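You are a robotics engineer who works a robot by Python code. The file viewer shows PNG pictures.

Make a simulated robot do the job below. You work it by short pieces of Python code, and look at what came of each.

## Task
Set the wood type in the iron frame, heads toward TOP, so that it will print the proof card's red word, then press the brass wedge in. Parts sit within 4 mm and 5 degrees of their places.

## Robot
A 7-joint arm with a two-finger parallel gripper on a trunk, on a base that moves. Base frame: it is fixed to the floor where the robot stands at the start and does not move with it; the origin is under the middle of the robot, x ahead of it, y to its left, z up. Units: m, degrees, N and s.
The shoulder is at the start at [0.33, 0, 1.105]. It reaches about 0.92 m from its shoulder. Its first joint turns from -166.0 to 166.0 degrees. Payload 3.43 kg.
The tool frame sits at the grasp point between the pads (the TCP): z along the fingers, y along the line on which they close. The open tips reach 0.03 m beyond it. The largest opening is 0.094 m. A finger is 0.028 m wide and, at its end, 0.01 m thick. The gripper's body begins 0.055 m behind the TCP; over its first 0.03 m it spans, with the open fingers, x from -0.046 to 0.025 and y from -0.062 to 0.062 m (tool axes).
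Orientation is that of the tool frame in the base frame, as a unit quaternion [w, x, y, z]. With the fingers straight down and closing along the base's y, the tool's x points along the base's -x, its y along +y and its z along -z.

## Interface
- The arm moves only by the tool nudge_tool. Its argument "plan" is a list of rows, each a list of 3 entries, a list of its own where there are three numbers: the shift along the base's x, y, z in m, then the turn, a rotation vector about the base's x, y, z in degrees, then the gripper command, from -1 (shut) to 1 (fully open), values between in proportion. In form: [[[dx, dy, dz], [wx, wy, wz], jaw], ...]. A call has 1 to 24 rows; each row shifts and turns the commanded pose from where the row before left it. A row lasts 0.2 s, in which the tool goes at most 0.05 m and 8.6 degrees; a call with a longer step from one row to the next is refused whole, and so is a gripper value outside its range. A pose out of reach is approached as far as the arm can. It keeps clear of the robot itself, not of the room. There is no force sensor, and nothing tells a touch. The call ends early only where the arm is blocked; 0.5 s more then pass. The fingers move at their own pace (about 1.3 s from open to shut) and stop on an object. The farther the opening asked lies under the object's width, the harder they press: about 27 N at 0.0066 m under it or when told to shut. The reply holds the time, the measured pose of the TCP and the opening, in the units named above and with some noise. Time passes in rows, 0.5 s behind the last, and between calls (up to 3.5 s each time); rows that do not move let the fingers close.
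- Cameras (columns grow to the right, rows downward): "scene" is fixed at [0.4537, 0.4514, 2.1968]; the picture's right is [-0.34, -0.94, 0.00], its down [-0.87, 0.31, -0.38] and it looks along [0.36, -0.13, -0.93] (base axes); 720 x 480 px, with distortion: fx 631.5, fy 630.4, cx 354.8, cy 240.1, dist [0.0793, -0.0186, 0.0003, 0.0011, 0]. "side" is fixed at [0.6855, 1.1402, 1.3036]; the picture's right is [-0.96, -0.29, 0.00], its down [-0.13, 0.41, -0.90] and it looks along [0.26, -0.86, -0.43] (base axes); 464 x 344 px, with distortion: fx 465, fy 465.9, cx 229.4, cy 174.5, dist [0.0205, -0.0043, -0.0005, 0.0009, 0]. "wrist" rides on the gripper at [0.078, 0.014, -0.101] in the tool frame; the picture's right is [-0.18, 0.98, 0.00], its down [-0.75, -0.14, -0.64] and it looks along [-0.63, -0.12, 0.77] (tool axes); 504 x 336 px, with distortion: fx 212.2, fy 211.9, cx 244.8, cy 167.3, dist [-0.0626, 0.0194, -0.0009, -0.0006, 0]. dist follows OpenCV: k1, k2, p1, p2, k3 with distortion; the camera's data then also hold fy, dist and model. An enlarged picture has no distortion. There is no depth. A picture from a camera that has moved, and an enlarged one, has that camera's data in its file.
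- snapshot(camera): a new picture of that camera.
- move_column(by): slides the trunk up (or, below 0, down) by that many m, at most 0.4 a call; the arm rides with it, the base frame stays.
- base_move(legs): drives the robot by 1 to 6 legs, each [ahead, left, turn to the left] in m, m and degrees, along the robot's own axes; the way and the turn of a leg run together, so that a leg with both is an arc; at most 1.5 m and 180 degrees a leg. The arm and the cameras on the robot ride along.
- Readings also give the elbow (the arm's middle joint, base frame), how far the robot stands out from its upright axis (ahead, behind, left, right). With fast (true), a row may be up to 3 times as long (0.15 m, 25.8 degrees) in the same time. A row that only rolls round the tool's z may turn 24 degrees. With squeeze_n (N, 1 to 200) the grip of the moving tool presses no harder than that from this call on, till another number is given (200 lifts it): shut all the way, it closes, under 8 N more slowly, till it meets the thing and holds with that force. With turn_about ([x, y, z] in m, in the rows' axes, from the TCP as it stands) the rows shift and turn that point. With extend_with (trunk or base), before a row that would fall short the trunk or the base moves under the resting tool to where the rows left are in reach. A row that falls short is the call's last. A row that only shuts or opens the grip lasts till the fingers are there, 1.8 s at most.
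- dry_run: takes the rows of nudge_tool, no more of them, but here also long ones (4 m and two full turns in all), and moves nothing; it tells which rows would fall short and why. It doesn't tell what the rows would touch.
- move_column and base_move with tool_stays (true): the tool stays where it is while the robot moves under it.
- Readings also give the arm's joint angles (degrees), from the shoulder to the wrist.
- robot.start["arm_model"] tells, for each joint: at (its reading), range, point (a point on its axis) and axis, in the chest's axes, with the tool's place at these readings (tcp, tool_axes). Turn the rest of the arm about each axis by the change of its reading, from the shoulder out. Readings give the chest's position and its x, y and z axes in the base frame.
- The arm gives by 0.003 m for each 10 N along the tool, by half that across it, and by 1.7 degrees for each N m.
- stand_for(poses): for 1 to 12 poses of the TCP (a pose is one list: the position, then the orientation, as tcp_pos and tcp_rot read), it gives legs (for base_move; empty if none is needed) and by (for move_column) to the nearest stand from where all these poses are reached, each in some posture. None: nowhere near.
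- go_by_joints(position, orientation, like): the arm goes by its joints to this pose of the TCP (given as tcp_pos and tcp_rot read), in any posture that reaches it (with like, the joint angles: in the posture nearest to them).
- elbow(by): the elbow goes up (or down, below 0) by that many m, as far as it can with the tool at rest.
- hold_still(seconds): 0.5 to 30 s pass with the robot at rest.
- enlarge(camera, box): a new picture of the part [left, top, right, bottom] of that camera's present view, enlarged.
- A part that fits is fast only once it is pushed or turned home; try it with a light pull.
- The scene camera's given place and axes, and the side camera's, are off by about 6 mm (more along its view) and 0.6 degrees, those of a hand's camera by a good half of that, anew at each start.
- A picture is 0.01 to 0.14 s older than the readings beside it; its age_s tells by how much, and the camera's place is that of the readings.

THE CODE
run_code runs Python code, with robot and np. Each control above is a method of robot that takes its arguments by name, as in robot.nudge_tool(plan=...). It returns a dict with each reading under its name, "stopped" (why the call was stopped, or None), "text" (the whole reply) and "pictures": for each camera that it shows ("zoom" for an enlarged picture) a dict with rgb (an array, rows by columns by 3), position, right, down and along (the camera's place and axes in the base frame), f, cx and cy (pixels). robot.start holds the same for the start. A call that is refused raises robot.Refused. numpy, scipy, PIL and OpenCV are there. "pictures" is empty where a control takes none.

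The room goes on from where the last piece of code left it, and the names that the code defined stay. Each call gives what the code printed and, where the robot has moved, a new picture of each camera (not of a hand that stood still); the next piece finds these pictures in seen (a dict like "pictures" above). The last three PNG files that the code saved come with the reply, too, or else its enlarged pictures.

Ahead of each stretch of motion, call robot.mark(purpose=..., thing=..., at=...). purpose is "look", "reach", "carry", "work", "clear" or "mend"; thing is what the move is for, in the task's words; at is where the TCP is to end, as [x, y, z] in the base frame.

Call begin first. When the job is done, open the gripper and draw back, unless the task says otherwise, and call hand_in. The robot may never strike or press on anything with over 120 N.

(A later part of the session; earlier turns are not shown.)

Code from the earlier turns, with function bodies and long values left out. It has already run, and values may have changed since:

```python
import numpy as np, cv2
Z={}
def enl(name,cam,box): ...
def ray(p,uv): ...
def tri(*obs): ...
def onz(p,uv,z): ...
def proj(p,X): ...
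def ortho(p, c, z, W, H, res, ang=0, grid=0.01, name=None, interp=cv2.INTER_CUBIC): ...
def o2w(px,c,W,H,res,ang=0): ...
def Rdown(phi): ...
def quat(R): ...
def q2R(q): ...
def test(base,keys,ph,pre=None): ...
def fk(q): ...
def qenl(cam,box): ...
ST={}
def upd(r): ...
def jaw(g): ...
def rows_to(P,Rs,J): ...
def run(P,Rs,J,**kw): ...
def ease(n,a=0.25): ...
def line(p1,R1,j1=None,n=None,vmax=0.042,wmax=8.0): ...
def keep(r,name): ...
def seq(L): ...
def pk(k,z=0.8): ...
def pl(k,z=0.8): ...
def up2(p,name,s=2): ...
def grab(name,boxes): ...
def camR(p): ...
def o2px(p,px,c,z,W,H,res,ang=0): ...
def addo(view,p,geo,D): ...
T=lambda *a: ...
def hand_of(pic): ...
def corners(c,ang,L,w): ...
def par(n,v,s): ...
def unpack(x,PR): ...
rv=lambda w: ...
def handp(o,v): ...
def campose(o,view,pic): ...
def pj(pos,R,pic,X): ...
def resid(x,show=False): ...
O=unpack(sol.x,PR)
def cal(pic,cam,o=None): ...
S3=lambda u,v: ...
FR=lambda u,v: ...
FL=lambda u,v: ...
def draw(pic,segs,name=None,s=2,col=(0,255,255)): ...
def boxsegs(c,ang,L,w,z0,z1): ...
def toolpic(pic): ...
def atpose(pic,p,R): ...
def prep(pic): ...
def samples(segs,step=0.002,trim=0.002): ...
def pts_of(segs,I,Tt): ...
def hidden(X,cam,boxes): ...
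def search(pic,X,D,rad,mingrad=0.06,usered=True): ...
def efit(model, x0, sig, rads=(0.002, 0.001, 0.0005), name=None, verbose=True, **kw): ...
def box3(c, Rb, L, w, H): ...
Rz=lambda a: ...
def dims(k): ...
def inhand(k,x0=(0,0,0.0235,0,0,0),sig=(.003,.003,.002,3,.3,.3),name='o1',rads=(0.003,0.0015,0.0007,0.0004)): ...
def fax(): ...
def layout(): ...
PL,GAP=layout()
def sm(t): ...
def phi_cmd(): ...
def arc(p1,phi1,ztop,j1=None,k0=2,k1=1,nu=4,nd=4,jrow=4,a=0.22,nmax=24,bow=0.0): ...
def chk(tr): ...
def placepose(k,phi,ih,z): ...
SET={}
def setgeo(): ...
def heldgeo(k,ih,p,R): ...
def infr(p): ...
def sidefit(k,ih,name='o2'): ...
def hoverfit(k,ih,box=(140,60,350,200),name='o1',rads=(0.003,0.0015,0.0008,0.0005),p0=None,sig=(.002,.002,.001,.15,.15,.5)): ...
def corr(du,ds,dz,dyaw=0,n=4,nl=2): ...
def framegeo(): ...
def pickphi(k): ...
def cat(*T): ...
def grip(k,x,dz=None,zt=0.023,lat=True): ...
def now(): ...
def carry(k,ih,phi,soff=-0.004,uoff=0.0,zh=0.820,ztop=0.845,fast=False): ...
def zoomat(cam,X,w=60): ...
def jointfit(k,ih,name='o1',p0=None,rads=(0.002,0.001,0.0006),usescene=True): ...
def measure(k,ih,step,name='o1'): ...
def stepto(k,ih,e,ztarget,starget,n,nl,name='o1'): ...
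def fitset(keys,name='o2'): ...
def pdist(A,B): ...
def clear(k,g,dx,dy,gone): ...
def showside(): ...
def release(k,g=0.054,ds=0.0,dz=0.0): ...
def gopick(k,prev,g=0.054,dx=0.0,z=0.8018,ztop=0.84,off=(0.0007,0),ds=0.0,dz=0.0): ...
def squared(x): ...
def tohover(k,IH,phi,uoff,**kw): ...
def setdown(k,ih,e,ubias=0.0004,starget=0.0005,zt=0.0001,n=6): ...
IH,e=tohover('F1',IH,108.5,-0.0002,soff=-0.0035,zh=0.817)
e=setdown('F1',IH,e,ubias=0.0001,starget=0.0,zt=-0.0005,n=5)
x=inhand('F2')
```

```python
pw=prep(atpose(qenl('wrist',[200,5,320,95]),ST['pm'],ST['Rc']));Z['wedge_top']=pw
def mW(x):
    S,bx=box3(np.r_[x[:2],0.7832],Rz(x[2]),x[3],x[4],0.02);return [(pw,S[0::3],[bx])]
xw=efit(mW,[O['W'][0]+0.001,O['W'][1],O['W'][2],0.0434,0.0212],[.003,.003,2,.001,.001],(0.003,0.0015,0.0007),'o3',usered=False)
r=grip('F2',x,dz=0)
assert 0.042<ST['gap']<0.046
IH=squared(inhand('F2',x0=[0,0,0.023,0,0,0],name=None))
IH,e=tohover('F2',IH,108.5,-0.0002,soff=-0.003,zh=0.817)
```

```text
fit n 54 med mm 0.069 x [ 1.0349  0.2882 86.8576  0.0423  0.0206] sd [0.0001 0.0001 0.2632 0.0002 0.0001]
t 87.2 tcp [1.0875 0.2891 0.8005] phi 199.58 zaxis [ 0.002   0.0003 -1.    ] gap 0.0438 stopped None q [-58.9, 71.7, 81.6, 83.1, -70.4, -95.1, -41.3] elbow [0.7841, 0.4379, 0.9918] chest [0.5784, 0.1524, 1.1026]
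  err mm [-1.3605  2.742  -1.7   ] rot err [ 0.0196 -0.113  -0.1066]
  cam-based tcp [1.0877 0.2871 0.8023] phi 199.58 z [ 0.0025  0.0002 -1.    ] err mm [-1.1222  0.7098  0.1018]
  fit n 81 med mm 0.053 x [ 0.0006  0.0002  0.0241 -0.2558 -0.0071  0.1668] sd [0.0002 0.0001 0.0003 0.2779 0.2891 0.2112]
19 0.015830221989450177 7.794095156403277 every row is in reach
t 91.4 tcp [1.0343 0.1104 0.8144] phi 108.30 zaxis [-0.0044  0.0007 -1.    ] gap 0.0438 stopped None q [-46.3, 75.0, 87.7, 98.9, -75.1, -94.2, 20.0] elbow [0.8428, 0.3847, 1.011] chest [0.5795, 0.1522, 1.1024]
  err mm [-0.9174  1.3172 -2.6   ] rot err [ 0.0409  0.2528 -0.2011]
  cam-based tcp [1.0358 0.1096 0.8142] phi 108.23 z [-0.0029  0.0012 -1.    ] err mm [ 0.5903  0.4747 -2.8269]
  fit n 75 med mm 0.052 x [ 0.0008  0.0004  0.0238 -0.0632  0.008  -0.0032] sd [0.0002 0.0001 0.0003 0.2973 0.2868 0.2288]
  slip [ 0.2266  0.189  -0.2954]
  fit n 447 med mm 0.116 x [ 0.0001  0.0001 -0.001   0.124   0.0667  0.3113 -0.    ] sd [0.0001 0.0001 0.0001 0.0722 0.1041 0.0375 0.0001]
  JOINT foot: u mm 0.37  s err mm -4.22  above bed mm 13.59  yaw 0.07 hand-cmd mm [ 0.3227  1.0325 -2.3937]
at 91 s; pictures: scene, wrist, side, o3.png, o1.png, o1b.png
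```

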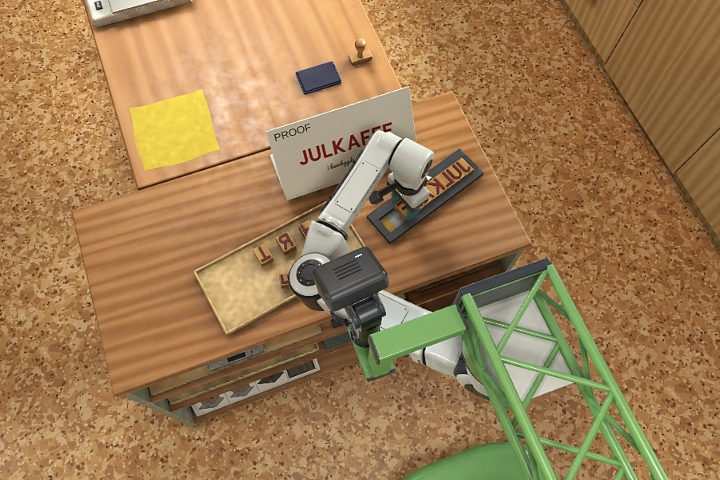

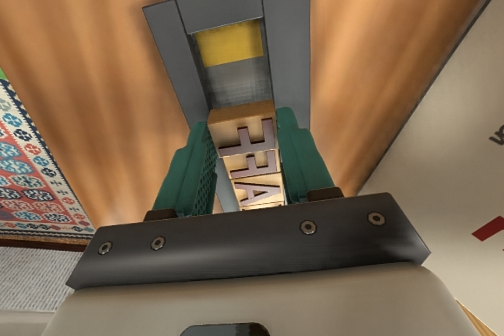

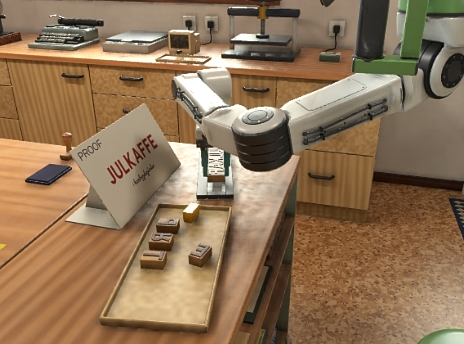

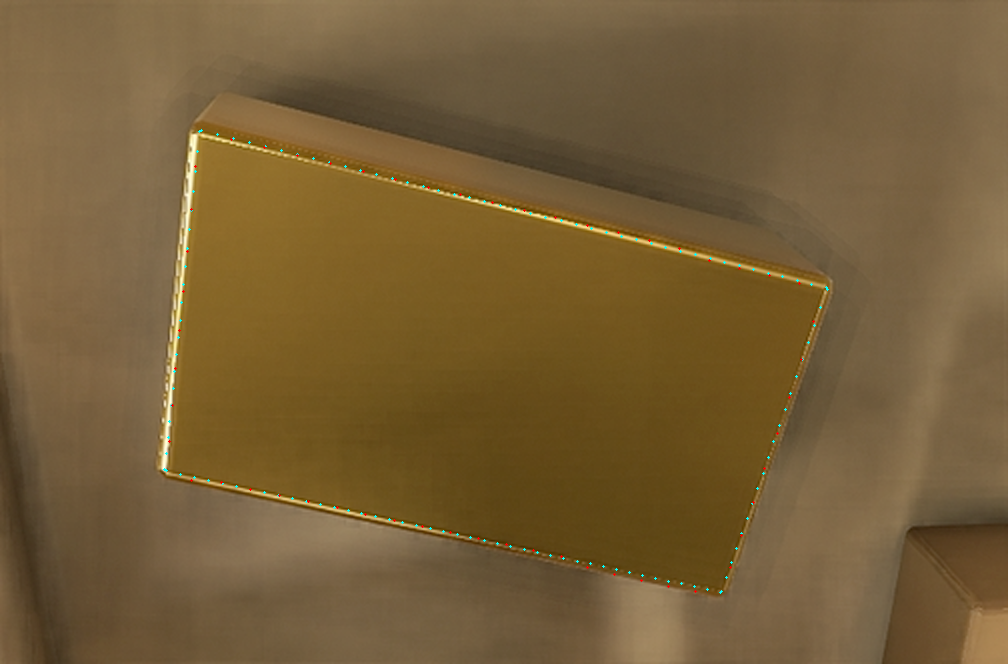

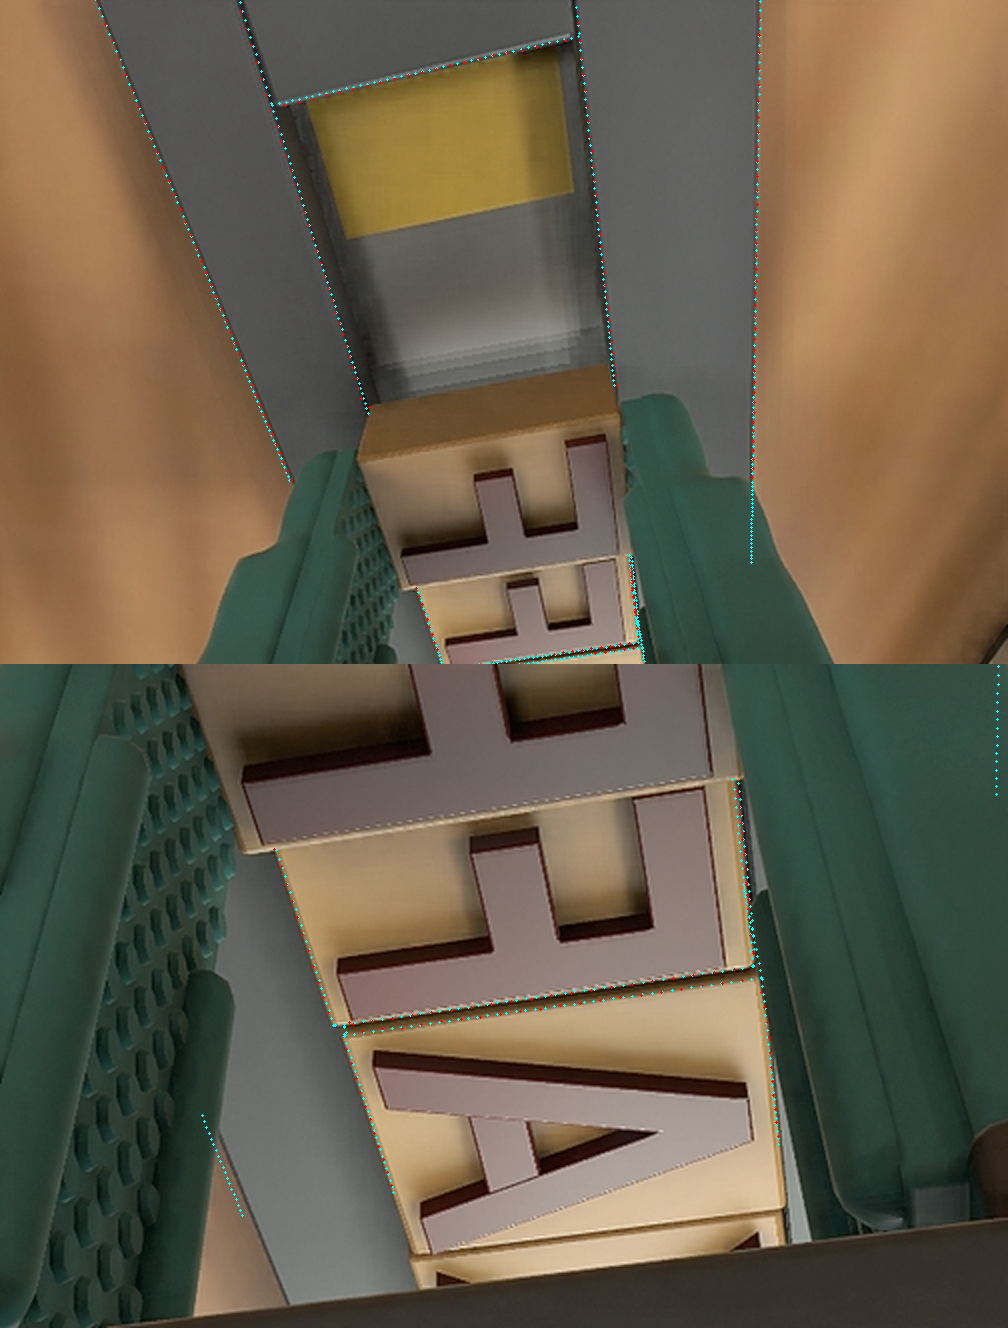

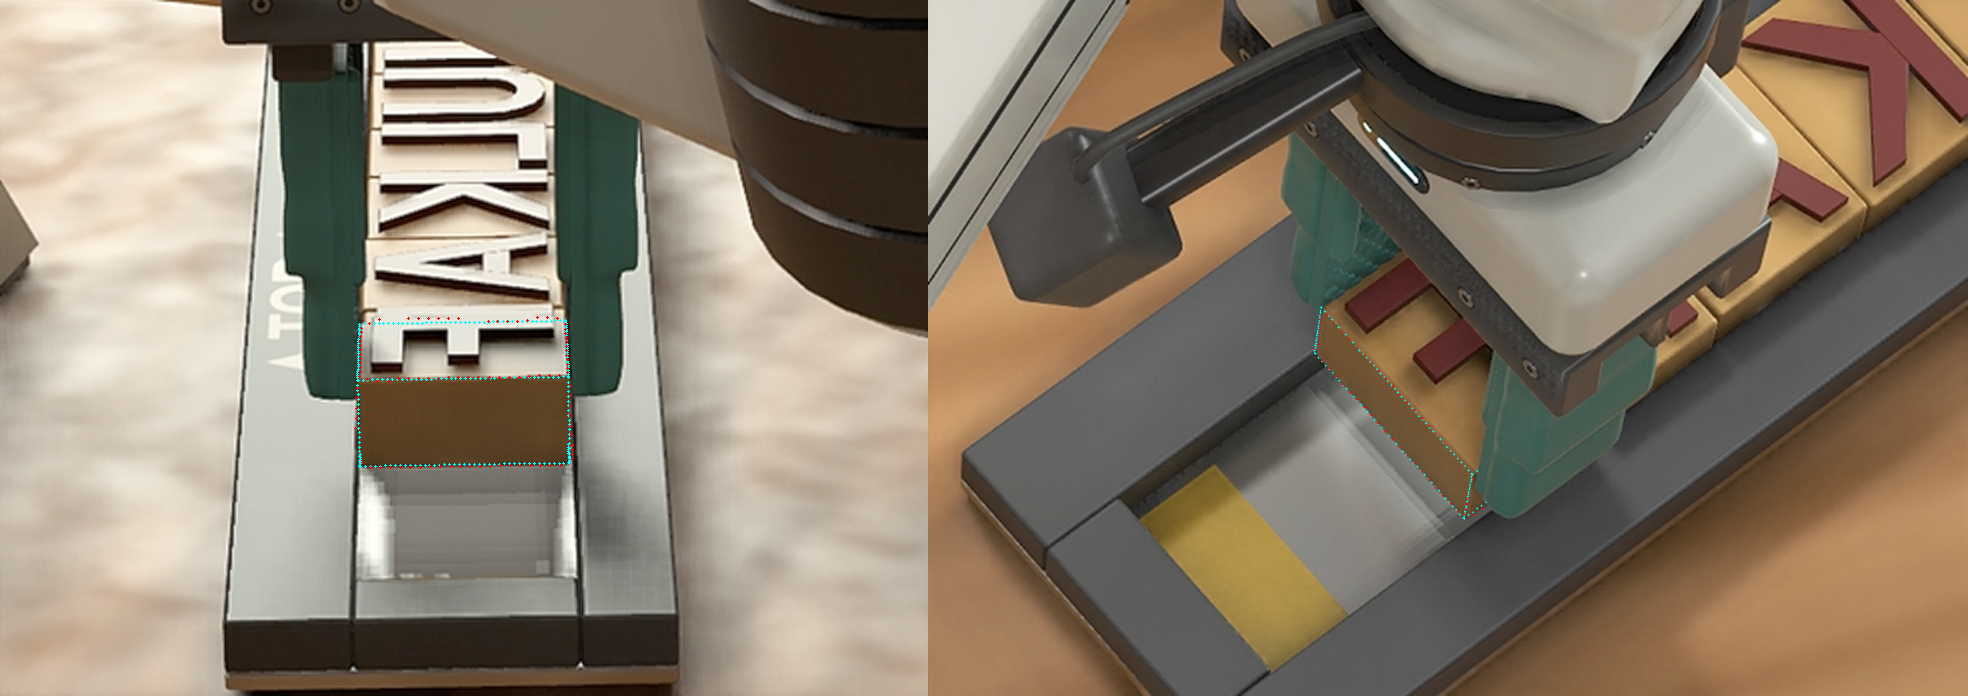

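```python
e=setdown('F2',IH,e,ubias=0.0001,starget=0.0,zt=-0.0005,n=5)
```

```text
t 92.7 tcp [1.035  0.1061 0.8025] phi 108.39 zaxis [-0.0005  0.0028 -1.    ] gap 0.0438 stopped None q [-45.8, 74.5, 89.1, 98.3, -74.3, -92.7, 19.6] elbow [0.8455, 0.3836, 1.0051] chest [0.5795, 0.1522, 1.1026]
  err mm [-1.2999  1.101  -0.4128] rot err [ 0.16    0.0261 -0.1082]
  cam-based tcp [1.0371 0.1041 0.8029] phi 108.49 z [ 0.0009 -0.0006 -1.    ] err mm [ 0.7531 -0.8702 -0.0573]
  fit n 411 med mm 0.103 x [-0.0004 -0.0002  0.0016  0.1108  0.1415  0.2605  0.    ] sd [0.0001 0.0001 0.0001 0.0821 0.1094 0.0486 0.0001]
  JOINT foot: u mm -0.22  s err mm 0.11  above bed mm 1.12  yaw 0.20 hand-cmd mm [-0.0543  0.8279 -0.7781]
at 93 s; pictures: scene, wrist, side, o1.png, o1b.png
```

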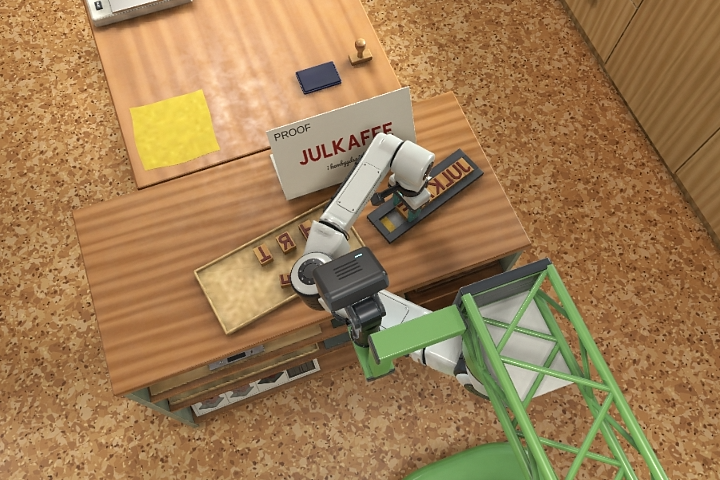

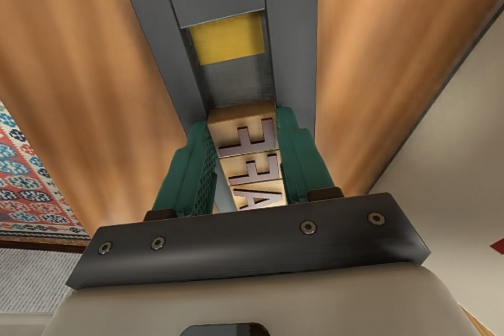

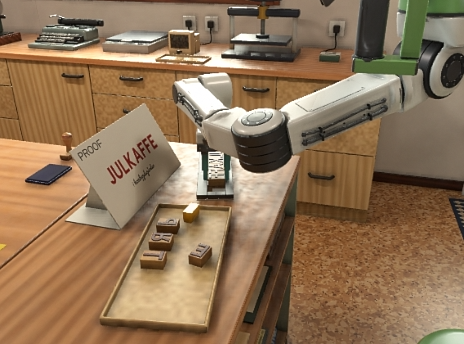

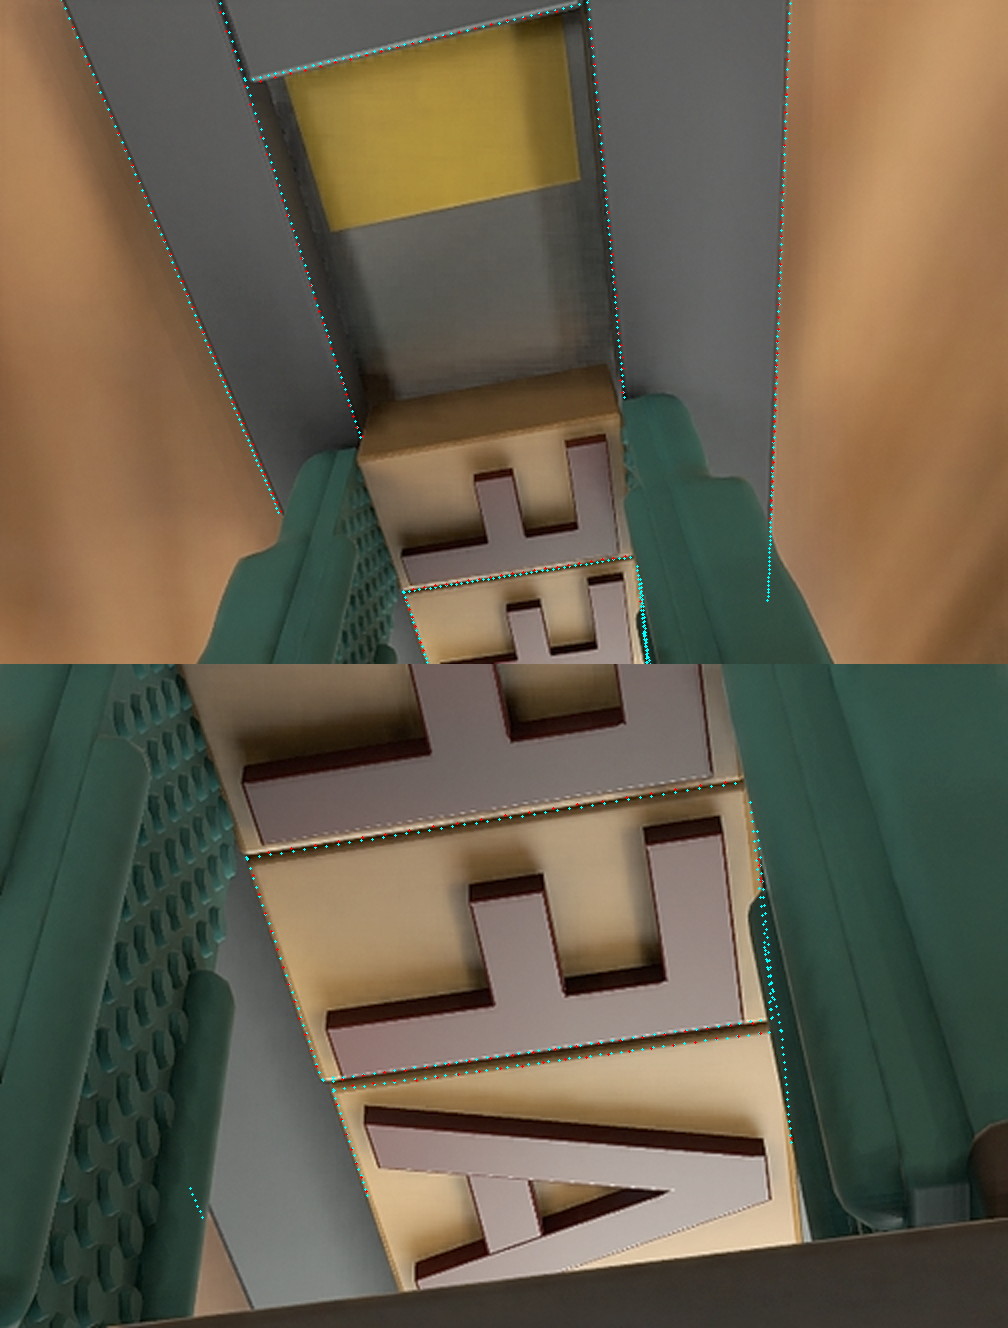

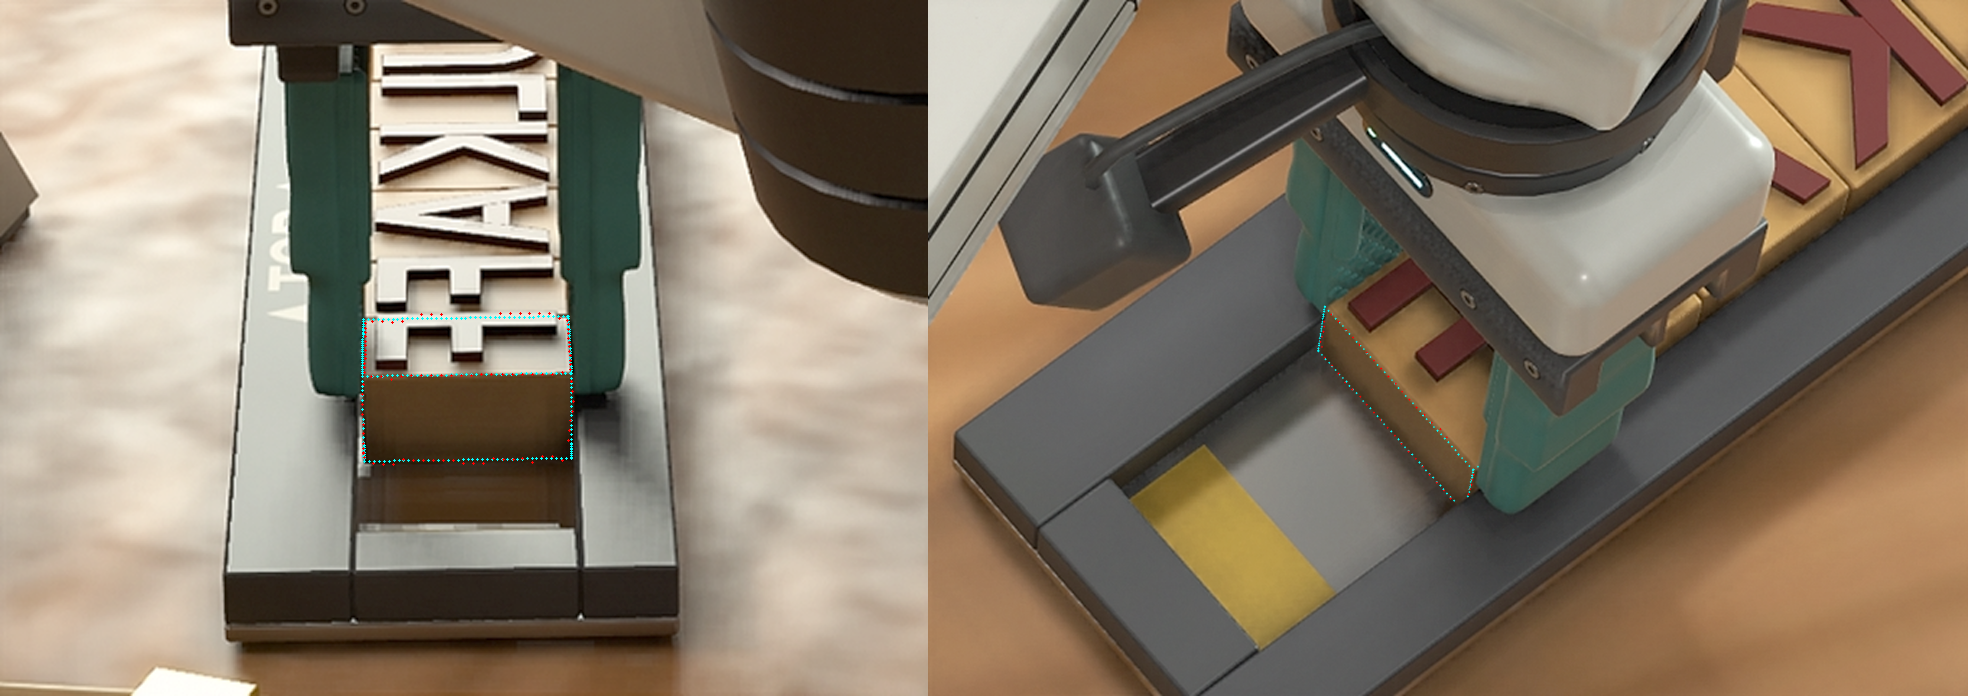

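```python
SET['F2']=(e[0],PL['F2']+e[1],0.0)
r=gopick('E','F2',dx=-0.0003,z=0.8018,off=(0.0007,-0.0005))
x=inhand('E')
fitset(['K','A','F1','F2'])
```

```text
t 93.5 tcp [1.0347 0.1041 0.8008] phi 108.39 zaxis [ 0.  0. -1.] gap 0.0539 stopped None q [-45.8, 74.4, 89.2, 98.3, -74.2, -92.6, 19.6] elbow [0.8482, 0.3836, 1.0038] chest [0.5794, 0.1522, 1.1026]
  err mm [-1.5999 -0.899  -2.1128] rot err [ 0.      0.     -0.1082]
14 rows; max step 0.04296084487986267 8.098971324386591 every row is in reach
t 96.7 tcp [0.959  0.4338 0.8002] phi 171.62 zaxis [ 0.002  -0.0001 -1.    ] gap 0.0539 stopped None q [-86.4, 72.3, 86.5, 95.2, -72.6, -94.3, 0.9] elbow [0.6303, 0.5026, 0.9941] chest [0.5784, 0.1512, 1.1013]
  err mm [-3.5299  1.9274 -1.6   ] rot err [-0.0083 -0.1143 -0.0474]
  cam-based tcp [0.9622 0.4318 0.7997] phi 171.60 z [ 0.0019 -0.0026 -1.    ] err mm [-0.3252 -0.0861 -2.0932]
  fit n 101 med mm 0.064 x [ 0.0004  0.0006  0.0218  0.0966 -0.0098  0.258 ] sd [0.0001 0.0001 0.0003 0.2573 0.2753 0.2159]
   J u 0.05  s err 0.76  yaw -0.35
   U u -0.06  s err 0.20  yaw 0.23
   L u 0.07  s err 0.15  yaw 0.27
   K u 0.25  s err 0.66  yaw -0.90
   A u 0.80  s err 1.21  yaw 0.07
   F1 u 0.20  s err 1.01  yaw -0.08
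   F2 u -0.21  s err 0.69  yaw 0.50
at 97 s; pictures: scene, wrist, side, o1.png, o2.png
```

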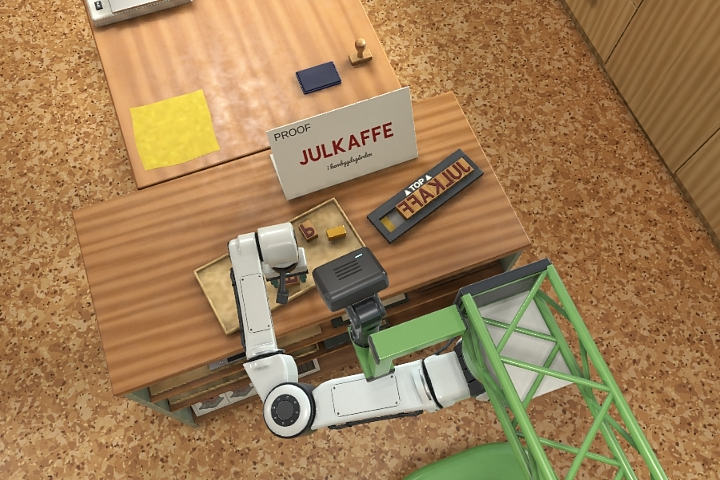

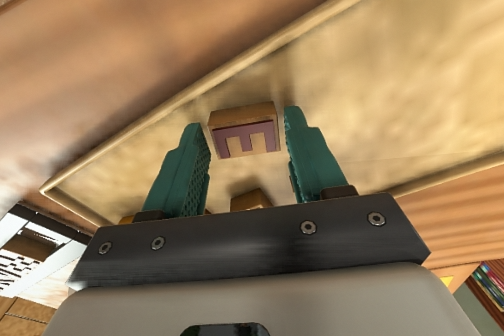

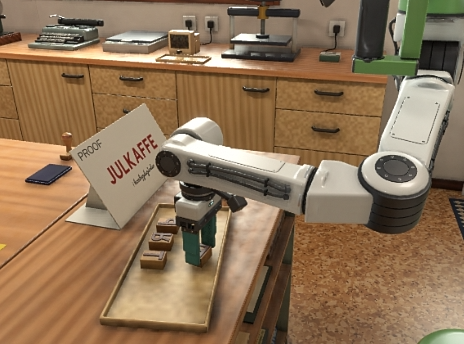

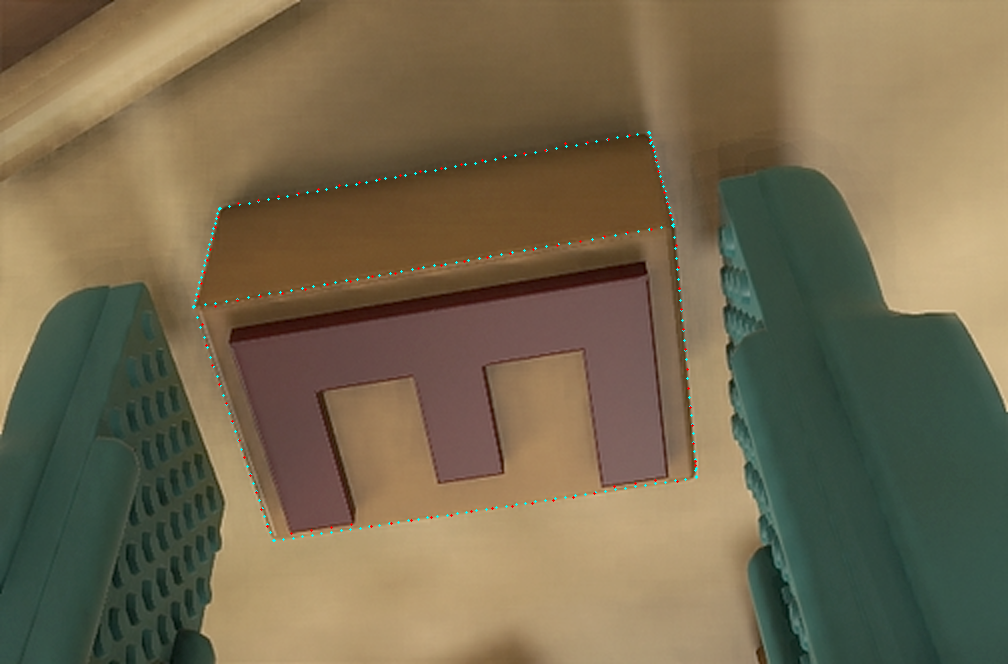

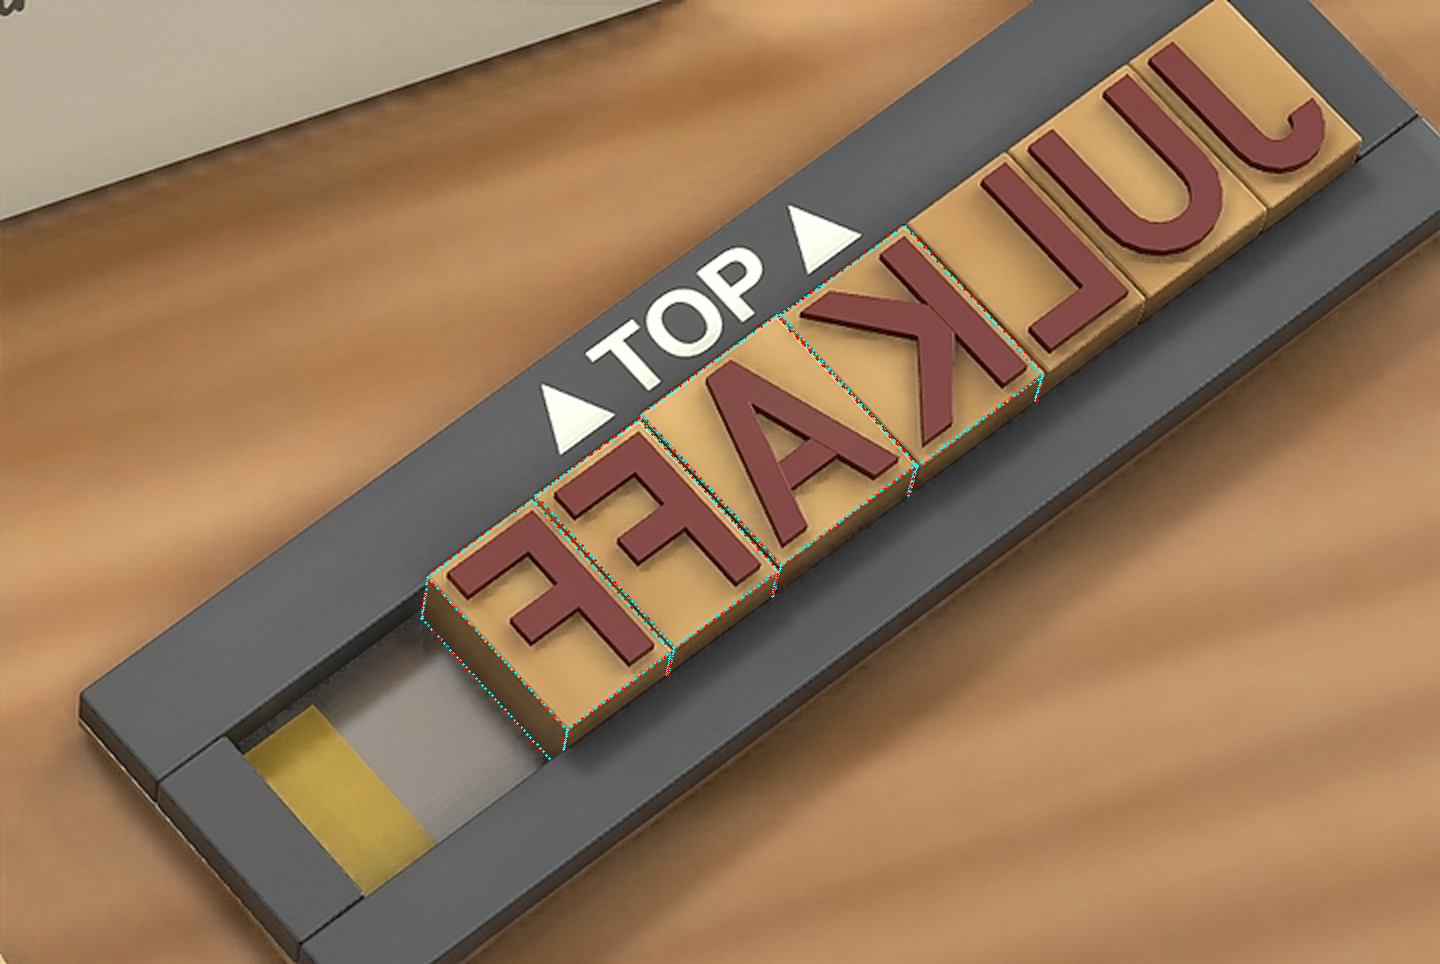

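```python
r=grip('E',x,dz=0.0009,lat=False)
assert 0.042<ST['gap']<0.046
IH=squared(inhand('E',x0=[0.0004,0,0.023,0,0,0],name=None))
IH,e=tohover('E',IH,288.5,-0.0004,soff=-0.003,zh=0.8172)
```

```text
t 97.7 tcp [0.9603 0.434  0.8007] phi 171.62 zaxis [ 0.002  -0.0001 -1.    ] gap 0.0444 stopped None q [-86.4, 72.5, 86.4, 95.1, -72.7, -94.4, 1.1] elbow [0.6303, 0.5026, 0.9941] chest [0.5783, 0.1511, 1.1014]
  err mm [-2.3131  1.5586 -2.    ] rot err [-0.0083 -0.1143 -0.0474]
  cam-based tcp [0.9621 0.4342 0.8012] phi 171.65 z [ 0.0016 -0.0025 -1.    ] err mm [-0.5112  1.7254 -1.5155]
  fit n 76 med mm 0.061 x [ 0.0007  0.0003  0.0229 -0.2825 -0.0539  0.2025] sd [0.0002 0.0001 0.0003 0.2911 0.288  0.2128]
23 0.02032674452910235 7.883132501335044 every row is in reach
t 102.7 tcp [1.0257 0.1395 0.8148] phi 288.55 zaxis [-0.0009  0.0056 -1.    ] gap 0.0438 stopped None q [-50.7, 72.0, 85.1, 101.5, -72.7, -98.1, -157.4] elbow [0.8191, 0.4044, 0.9928] chest [0.5784, 0.1511, 1.1008]
  err mm [-0.2338  1.5709 -2.4   ] rot err [0.3198 0.0521 0.0517]
  cam-based tcp [1.0242 0.1384 0.8161] phi 288.69 z [-0.0008  0.0055 -1.    ] err mm [-1.7517  0.4955 -1.0596]
  fit n 64 med mm 0.093 x [0.0001 0.0001 0.0235 0.9248 0.0293 0.4808] sd [0.0002 0.0001 0.0004 0.3924 0.2887 0.2643]
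  slip [-0.6059 -0.2407  0.5564]
  fit n 421 med mm 0.144 x [-0.0003  0.0003 -0.0002  0.446   0.2391  0.2681  0.    ] sd [0.0001 0.0001 0.0001 0.0728 0.092  0.0542 0.0001]
  JOINT foot: u mm -0.35  s err mm -5.22  above bed mm 15.80  yaw 0.39 hand-cmd mm [-0.4953  1.3293 -1.0869]
at 103 s; pictures: scene, wrist, side, o1.png, o1b.png
```

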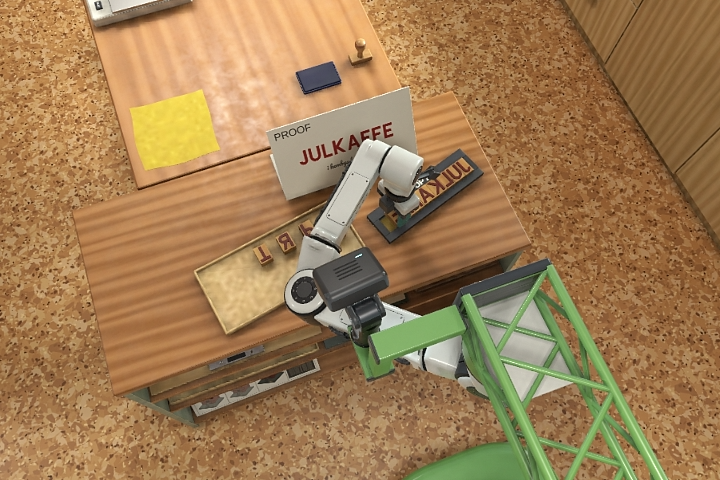

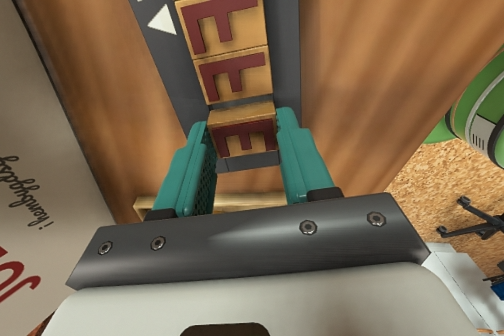

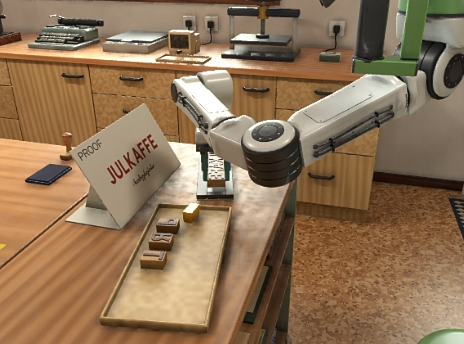

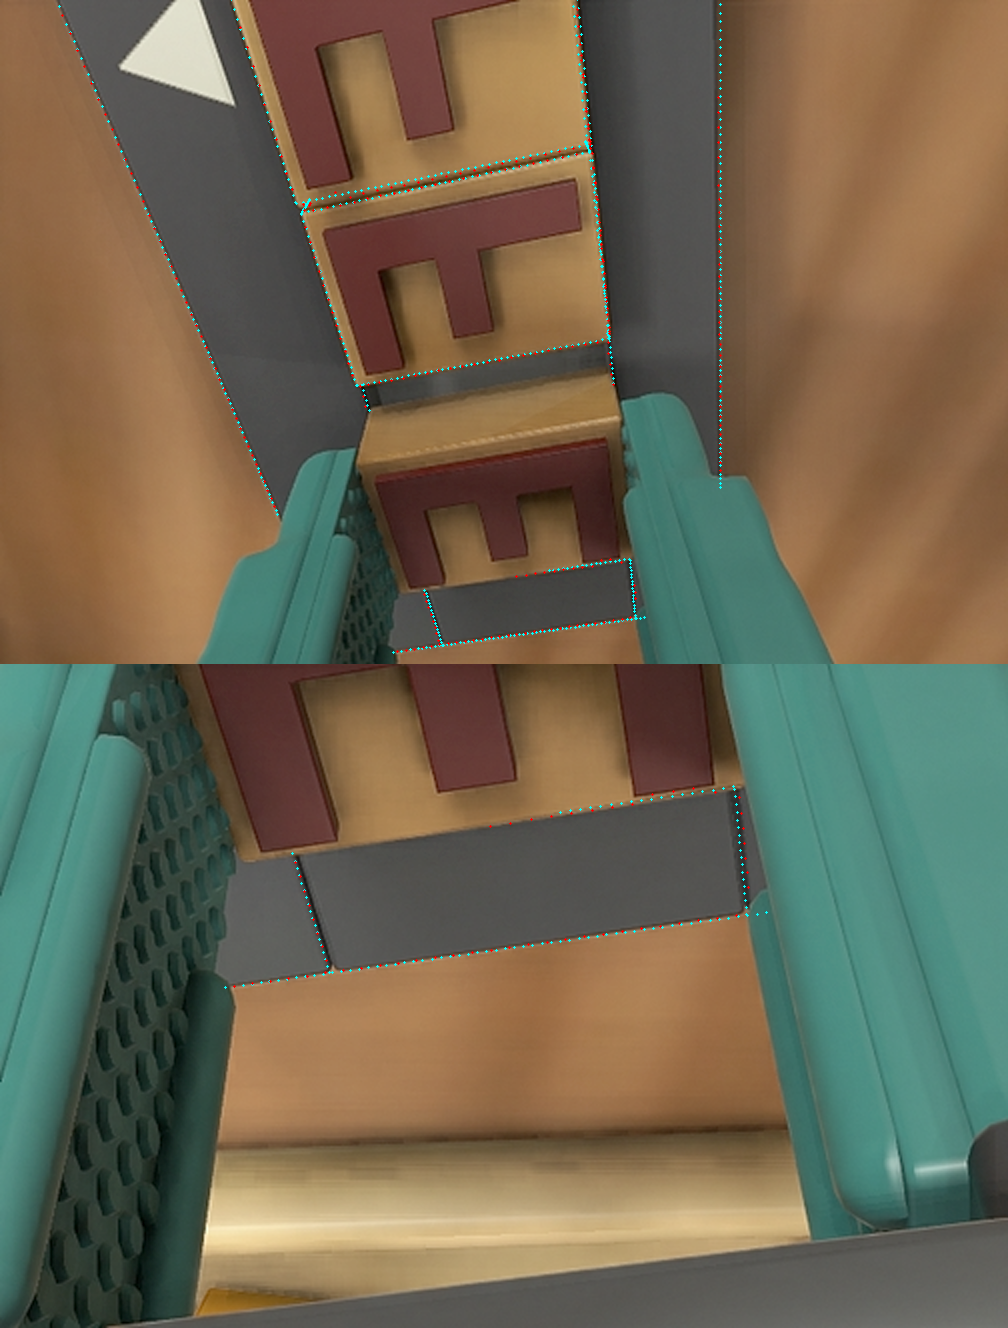

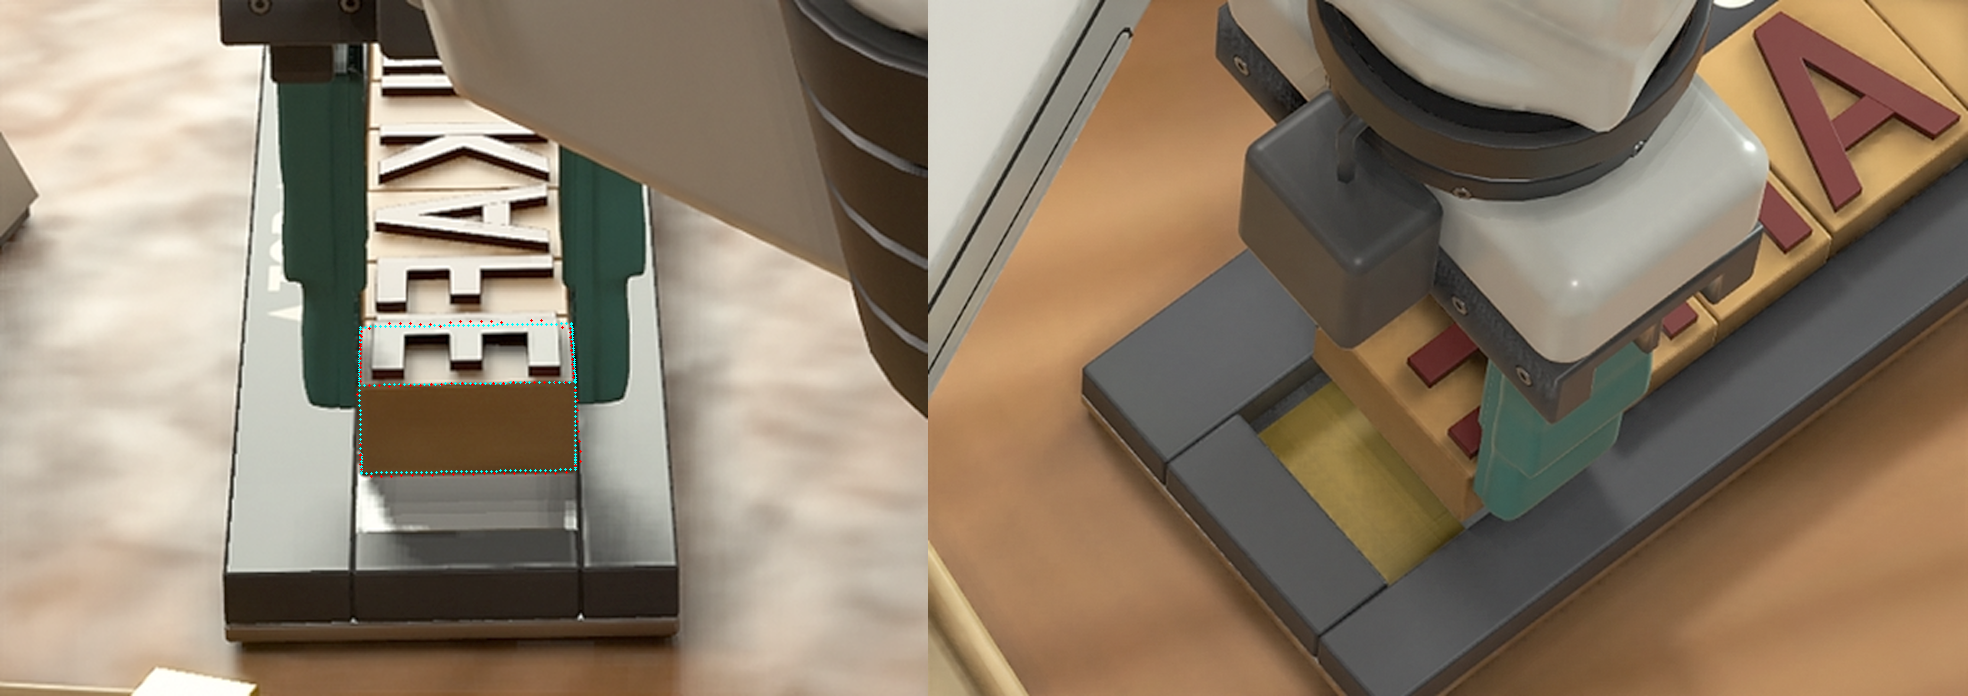

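```python
e=setdown('E',IH,e,ubias=0.0001,starget=0.0003,zt=-0.0005,n=5)
```

```text
t 103.9 tcp [1.0259 0.1339 0.8008] phi 288.55 zaxis [-0.0009  0.0056 -1.    ] gap 0.0438 stopped None q [-50.1, 70.7, 86.0, 100.6, -71.0, -97.2, -157.2] elbow [0.8222, 0.3985, 0.9836] chest [0.5783, 0.1512, 1.1009]
  err mm [-2.2102  1.0587 -0.1009] rot err [0.3198 0.0521 0.0517]
  cam-based tcp [1.0278 0.1341 0.8007] phi 288.64 z [ 0.0007  0.0068 -1.    ] err mm [-0.3072  1.2303 -0.1707]
  fit n 379 med mm 0.119 x [-0.      0.0002  0.0018 -0.1119  0.1578  0.0585  0.0001] sd [0.0001 0.0001 0.0001 0.0824 0.0986 0.052  0.0001]
  JOINT foot: u mm 0.11  s err mm 0.55  above bed mm 1.30  yaw 0.15 hand-cmd mm [-0.5012  1.4875  0.7099]
at 104 s; pictures: scene, wrist, side, o1.png, o1b.png
```

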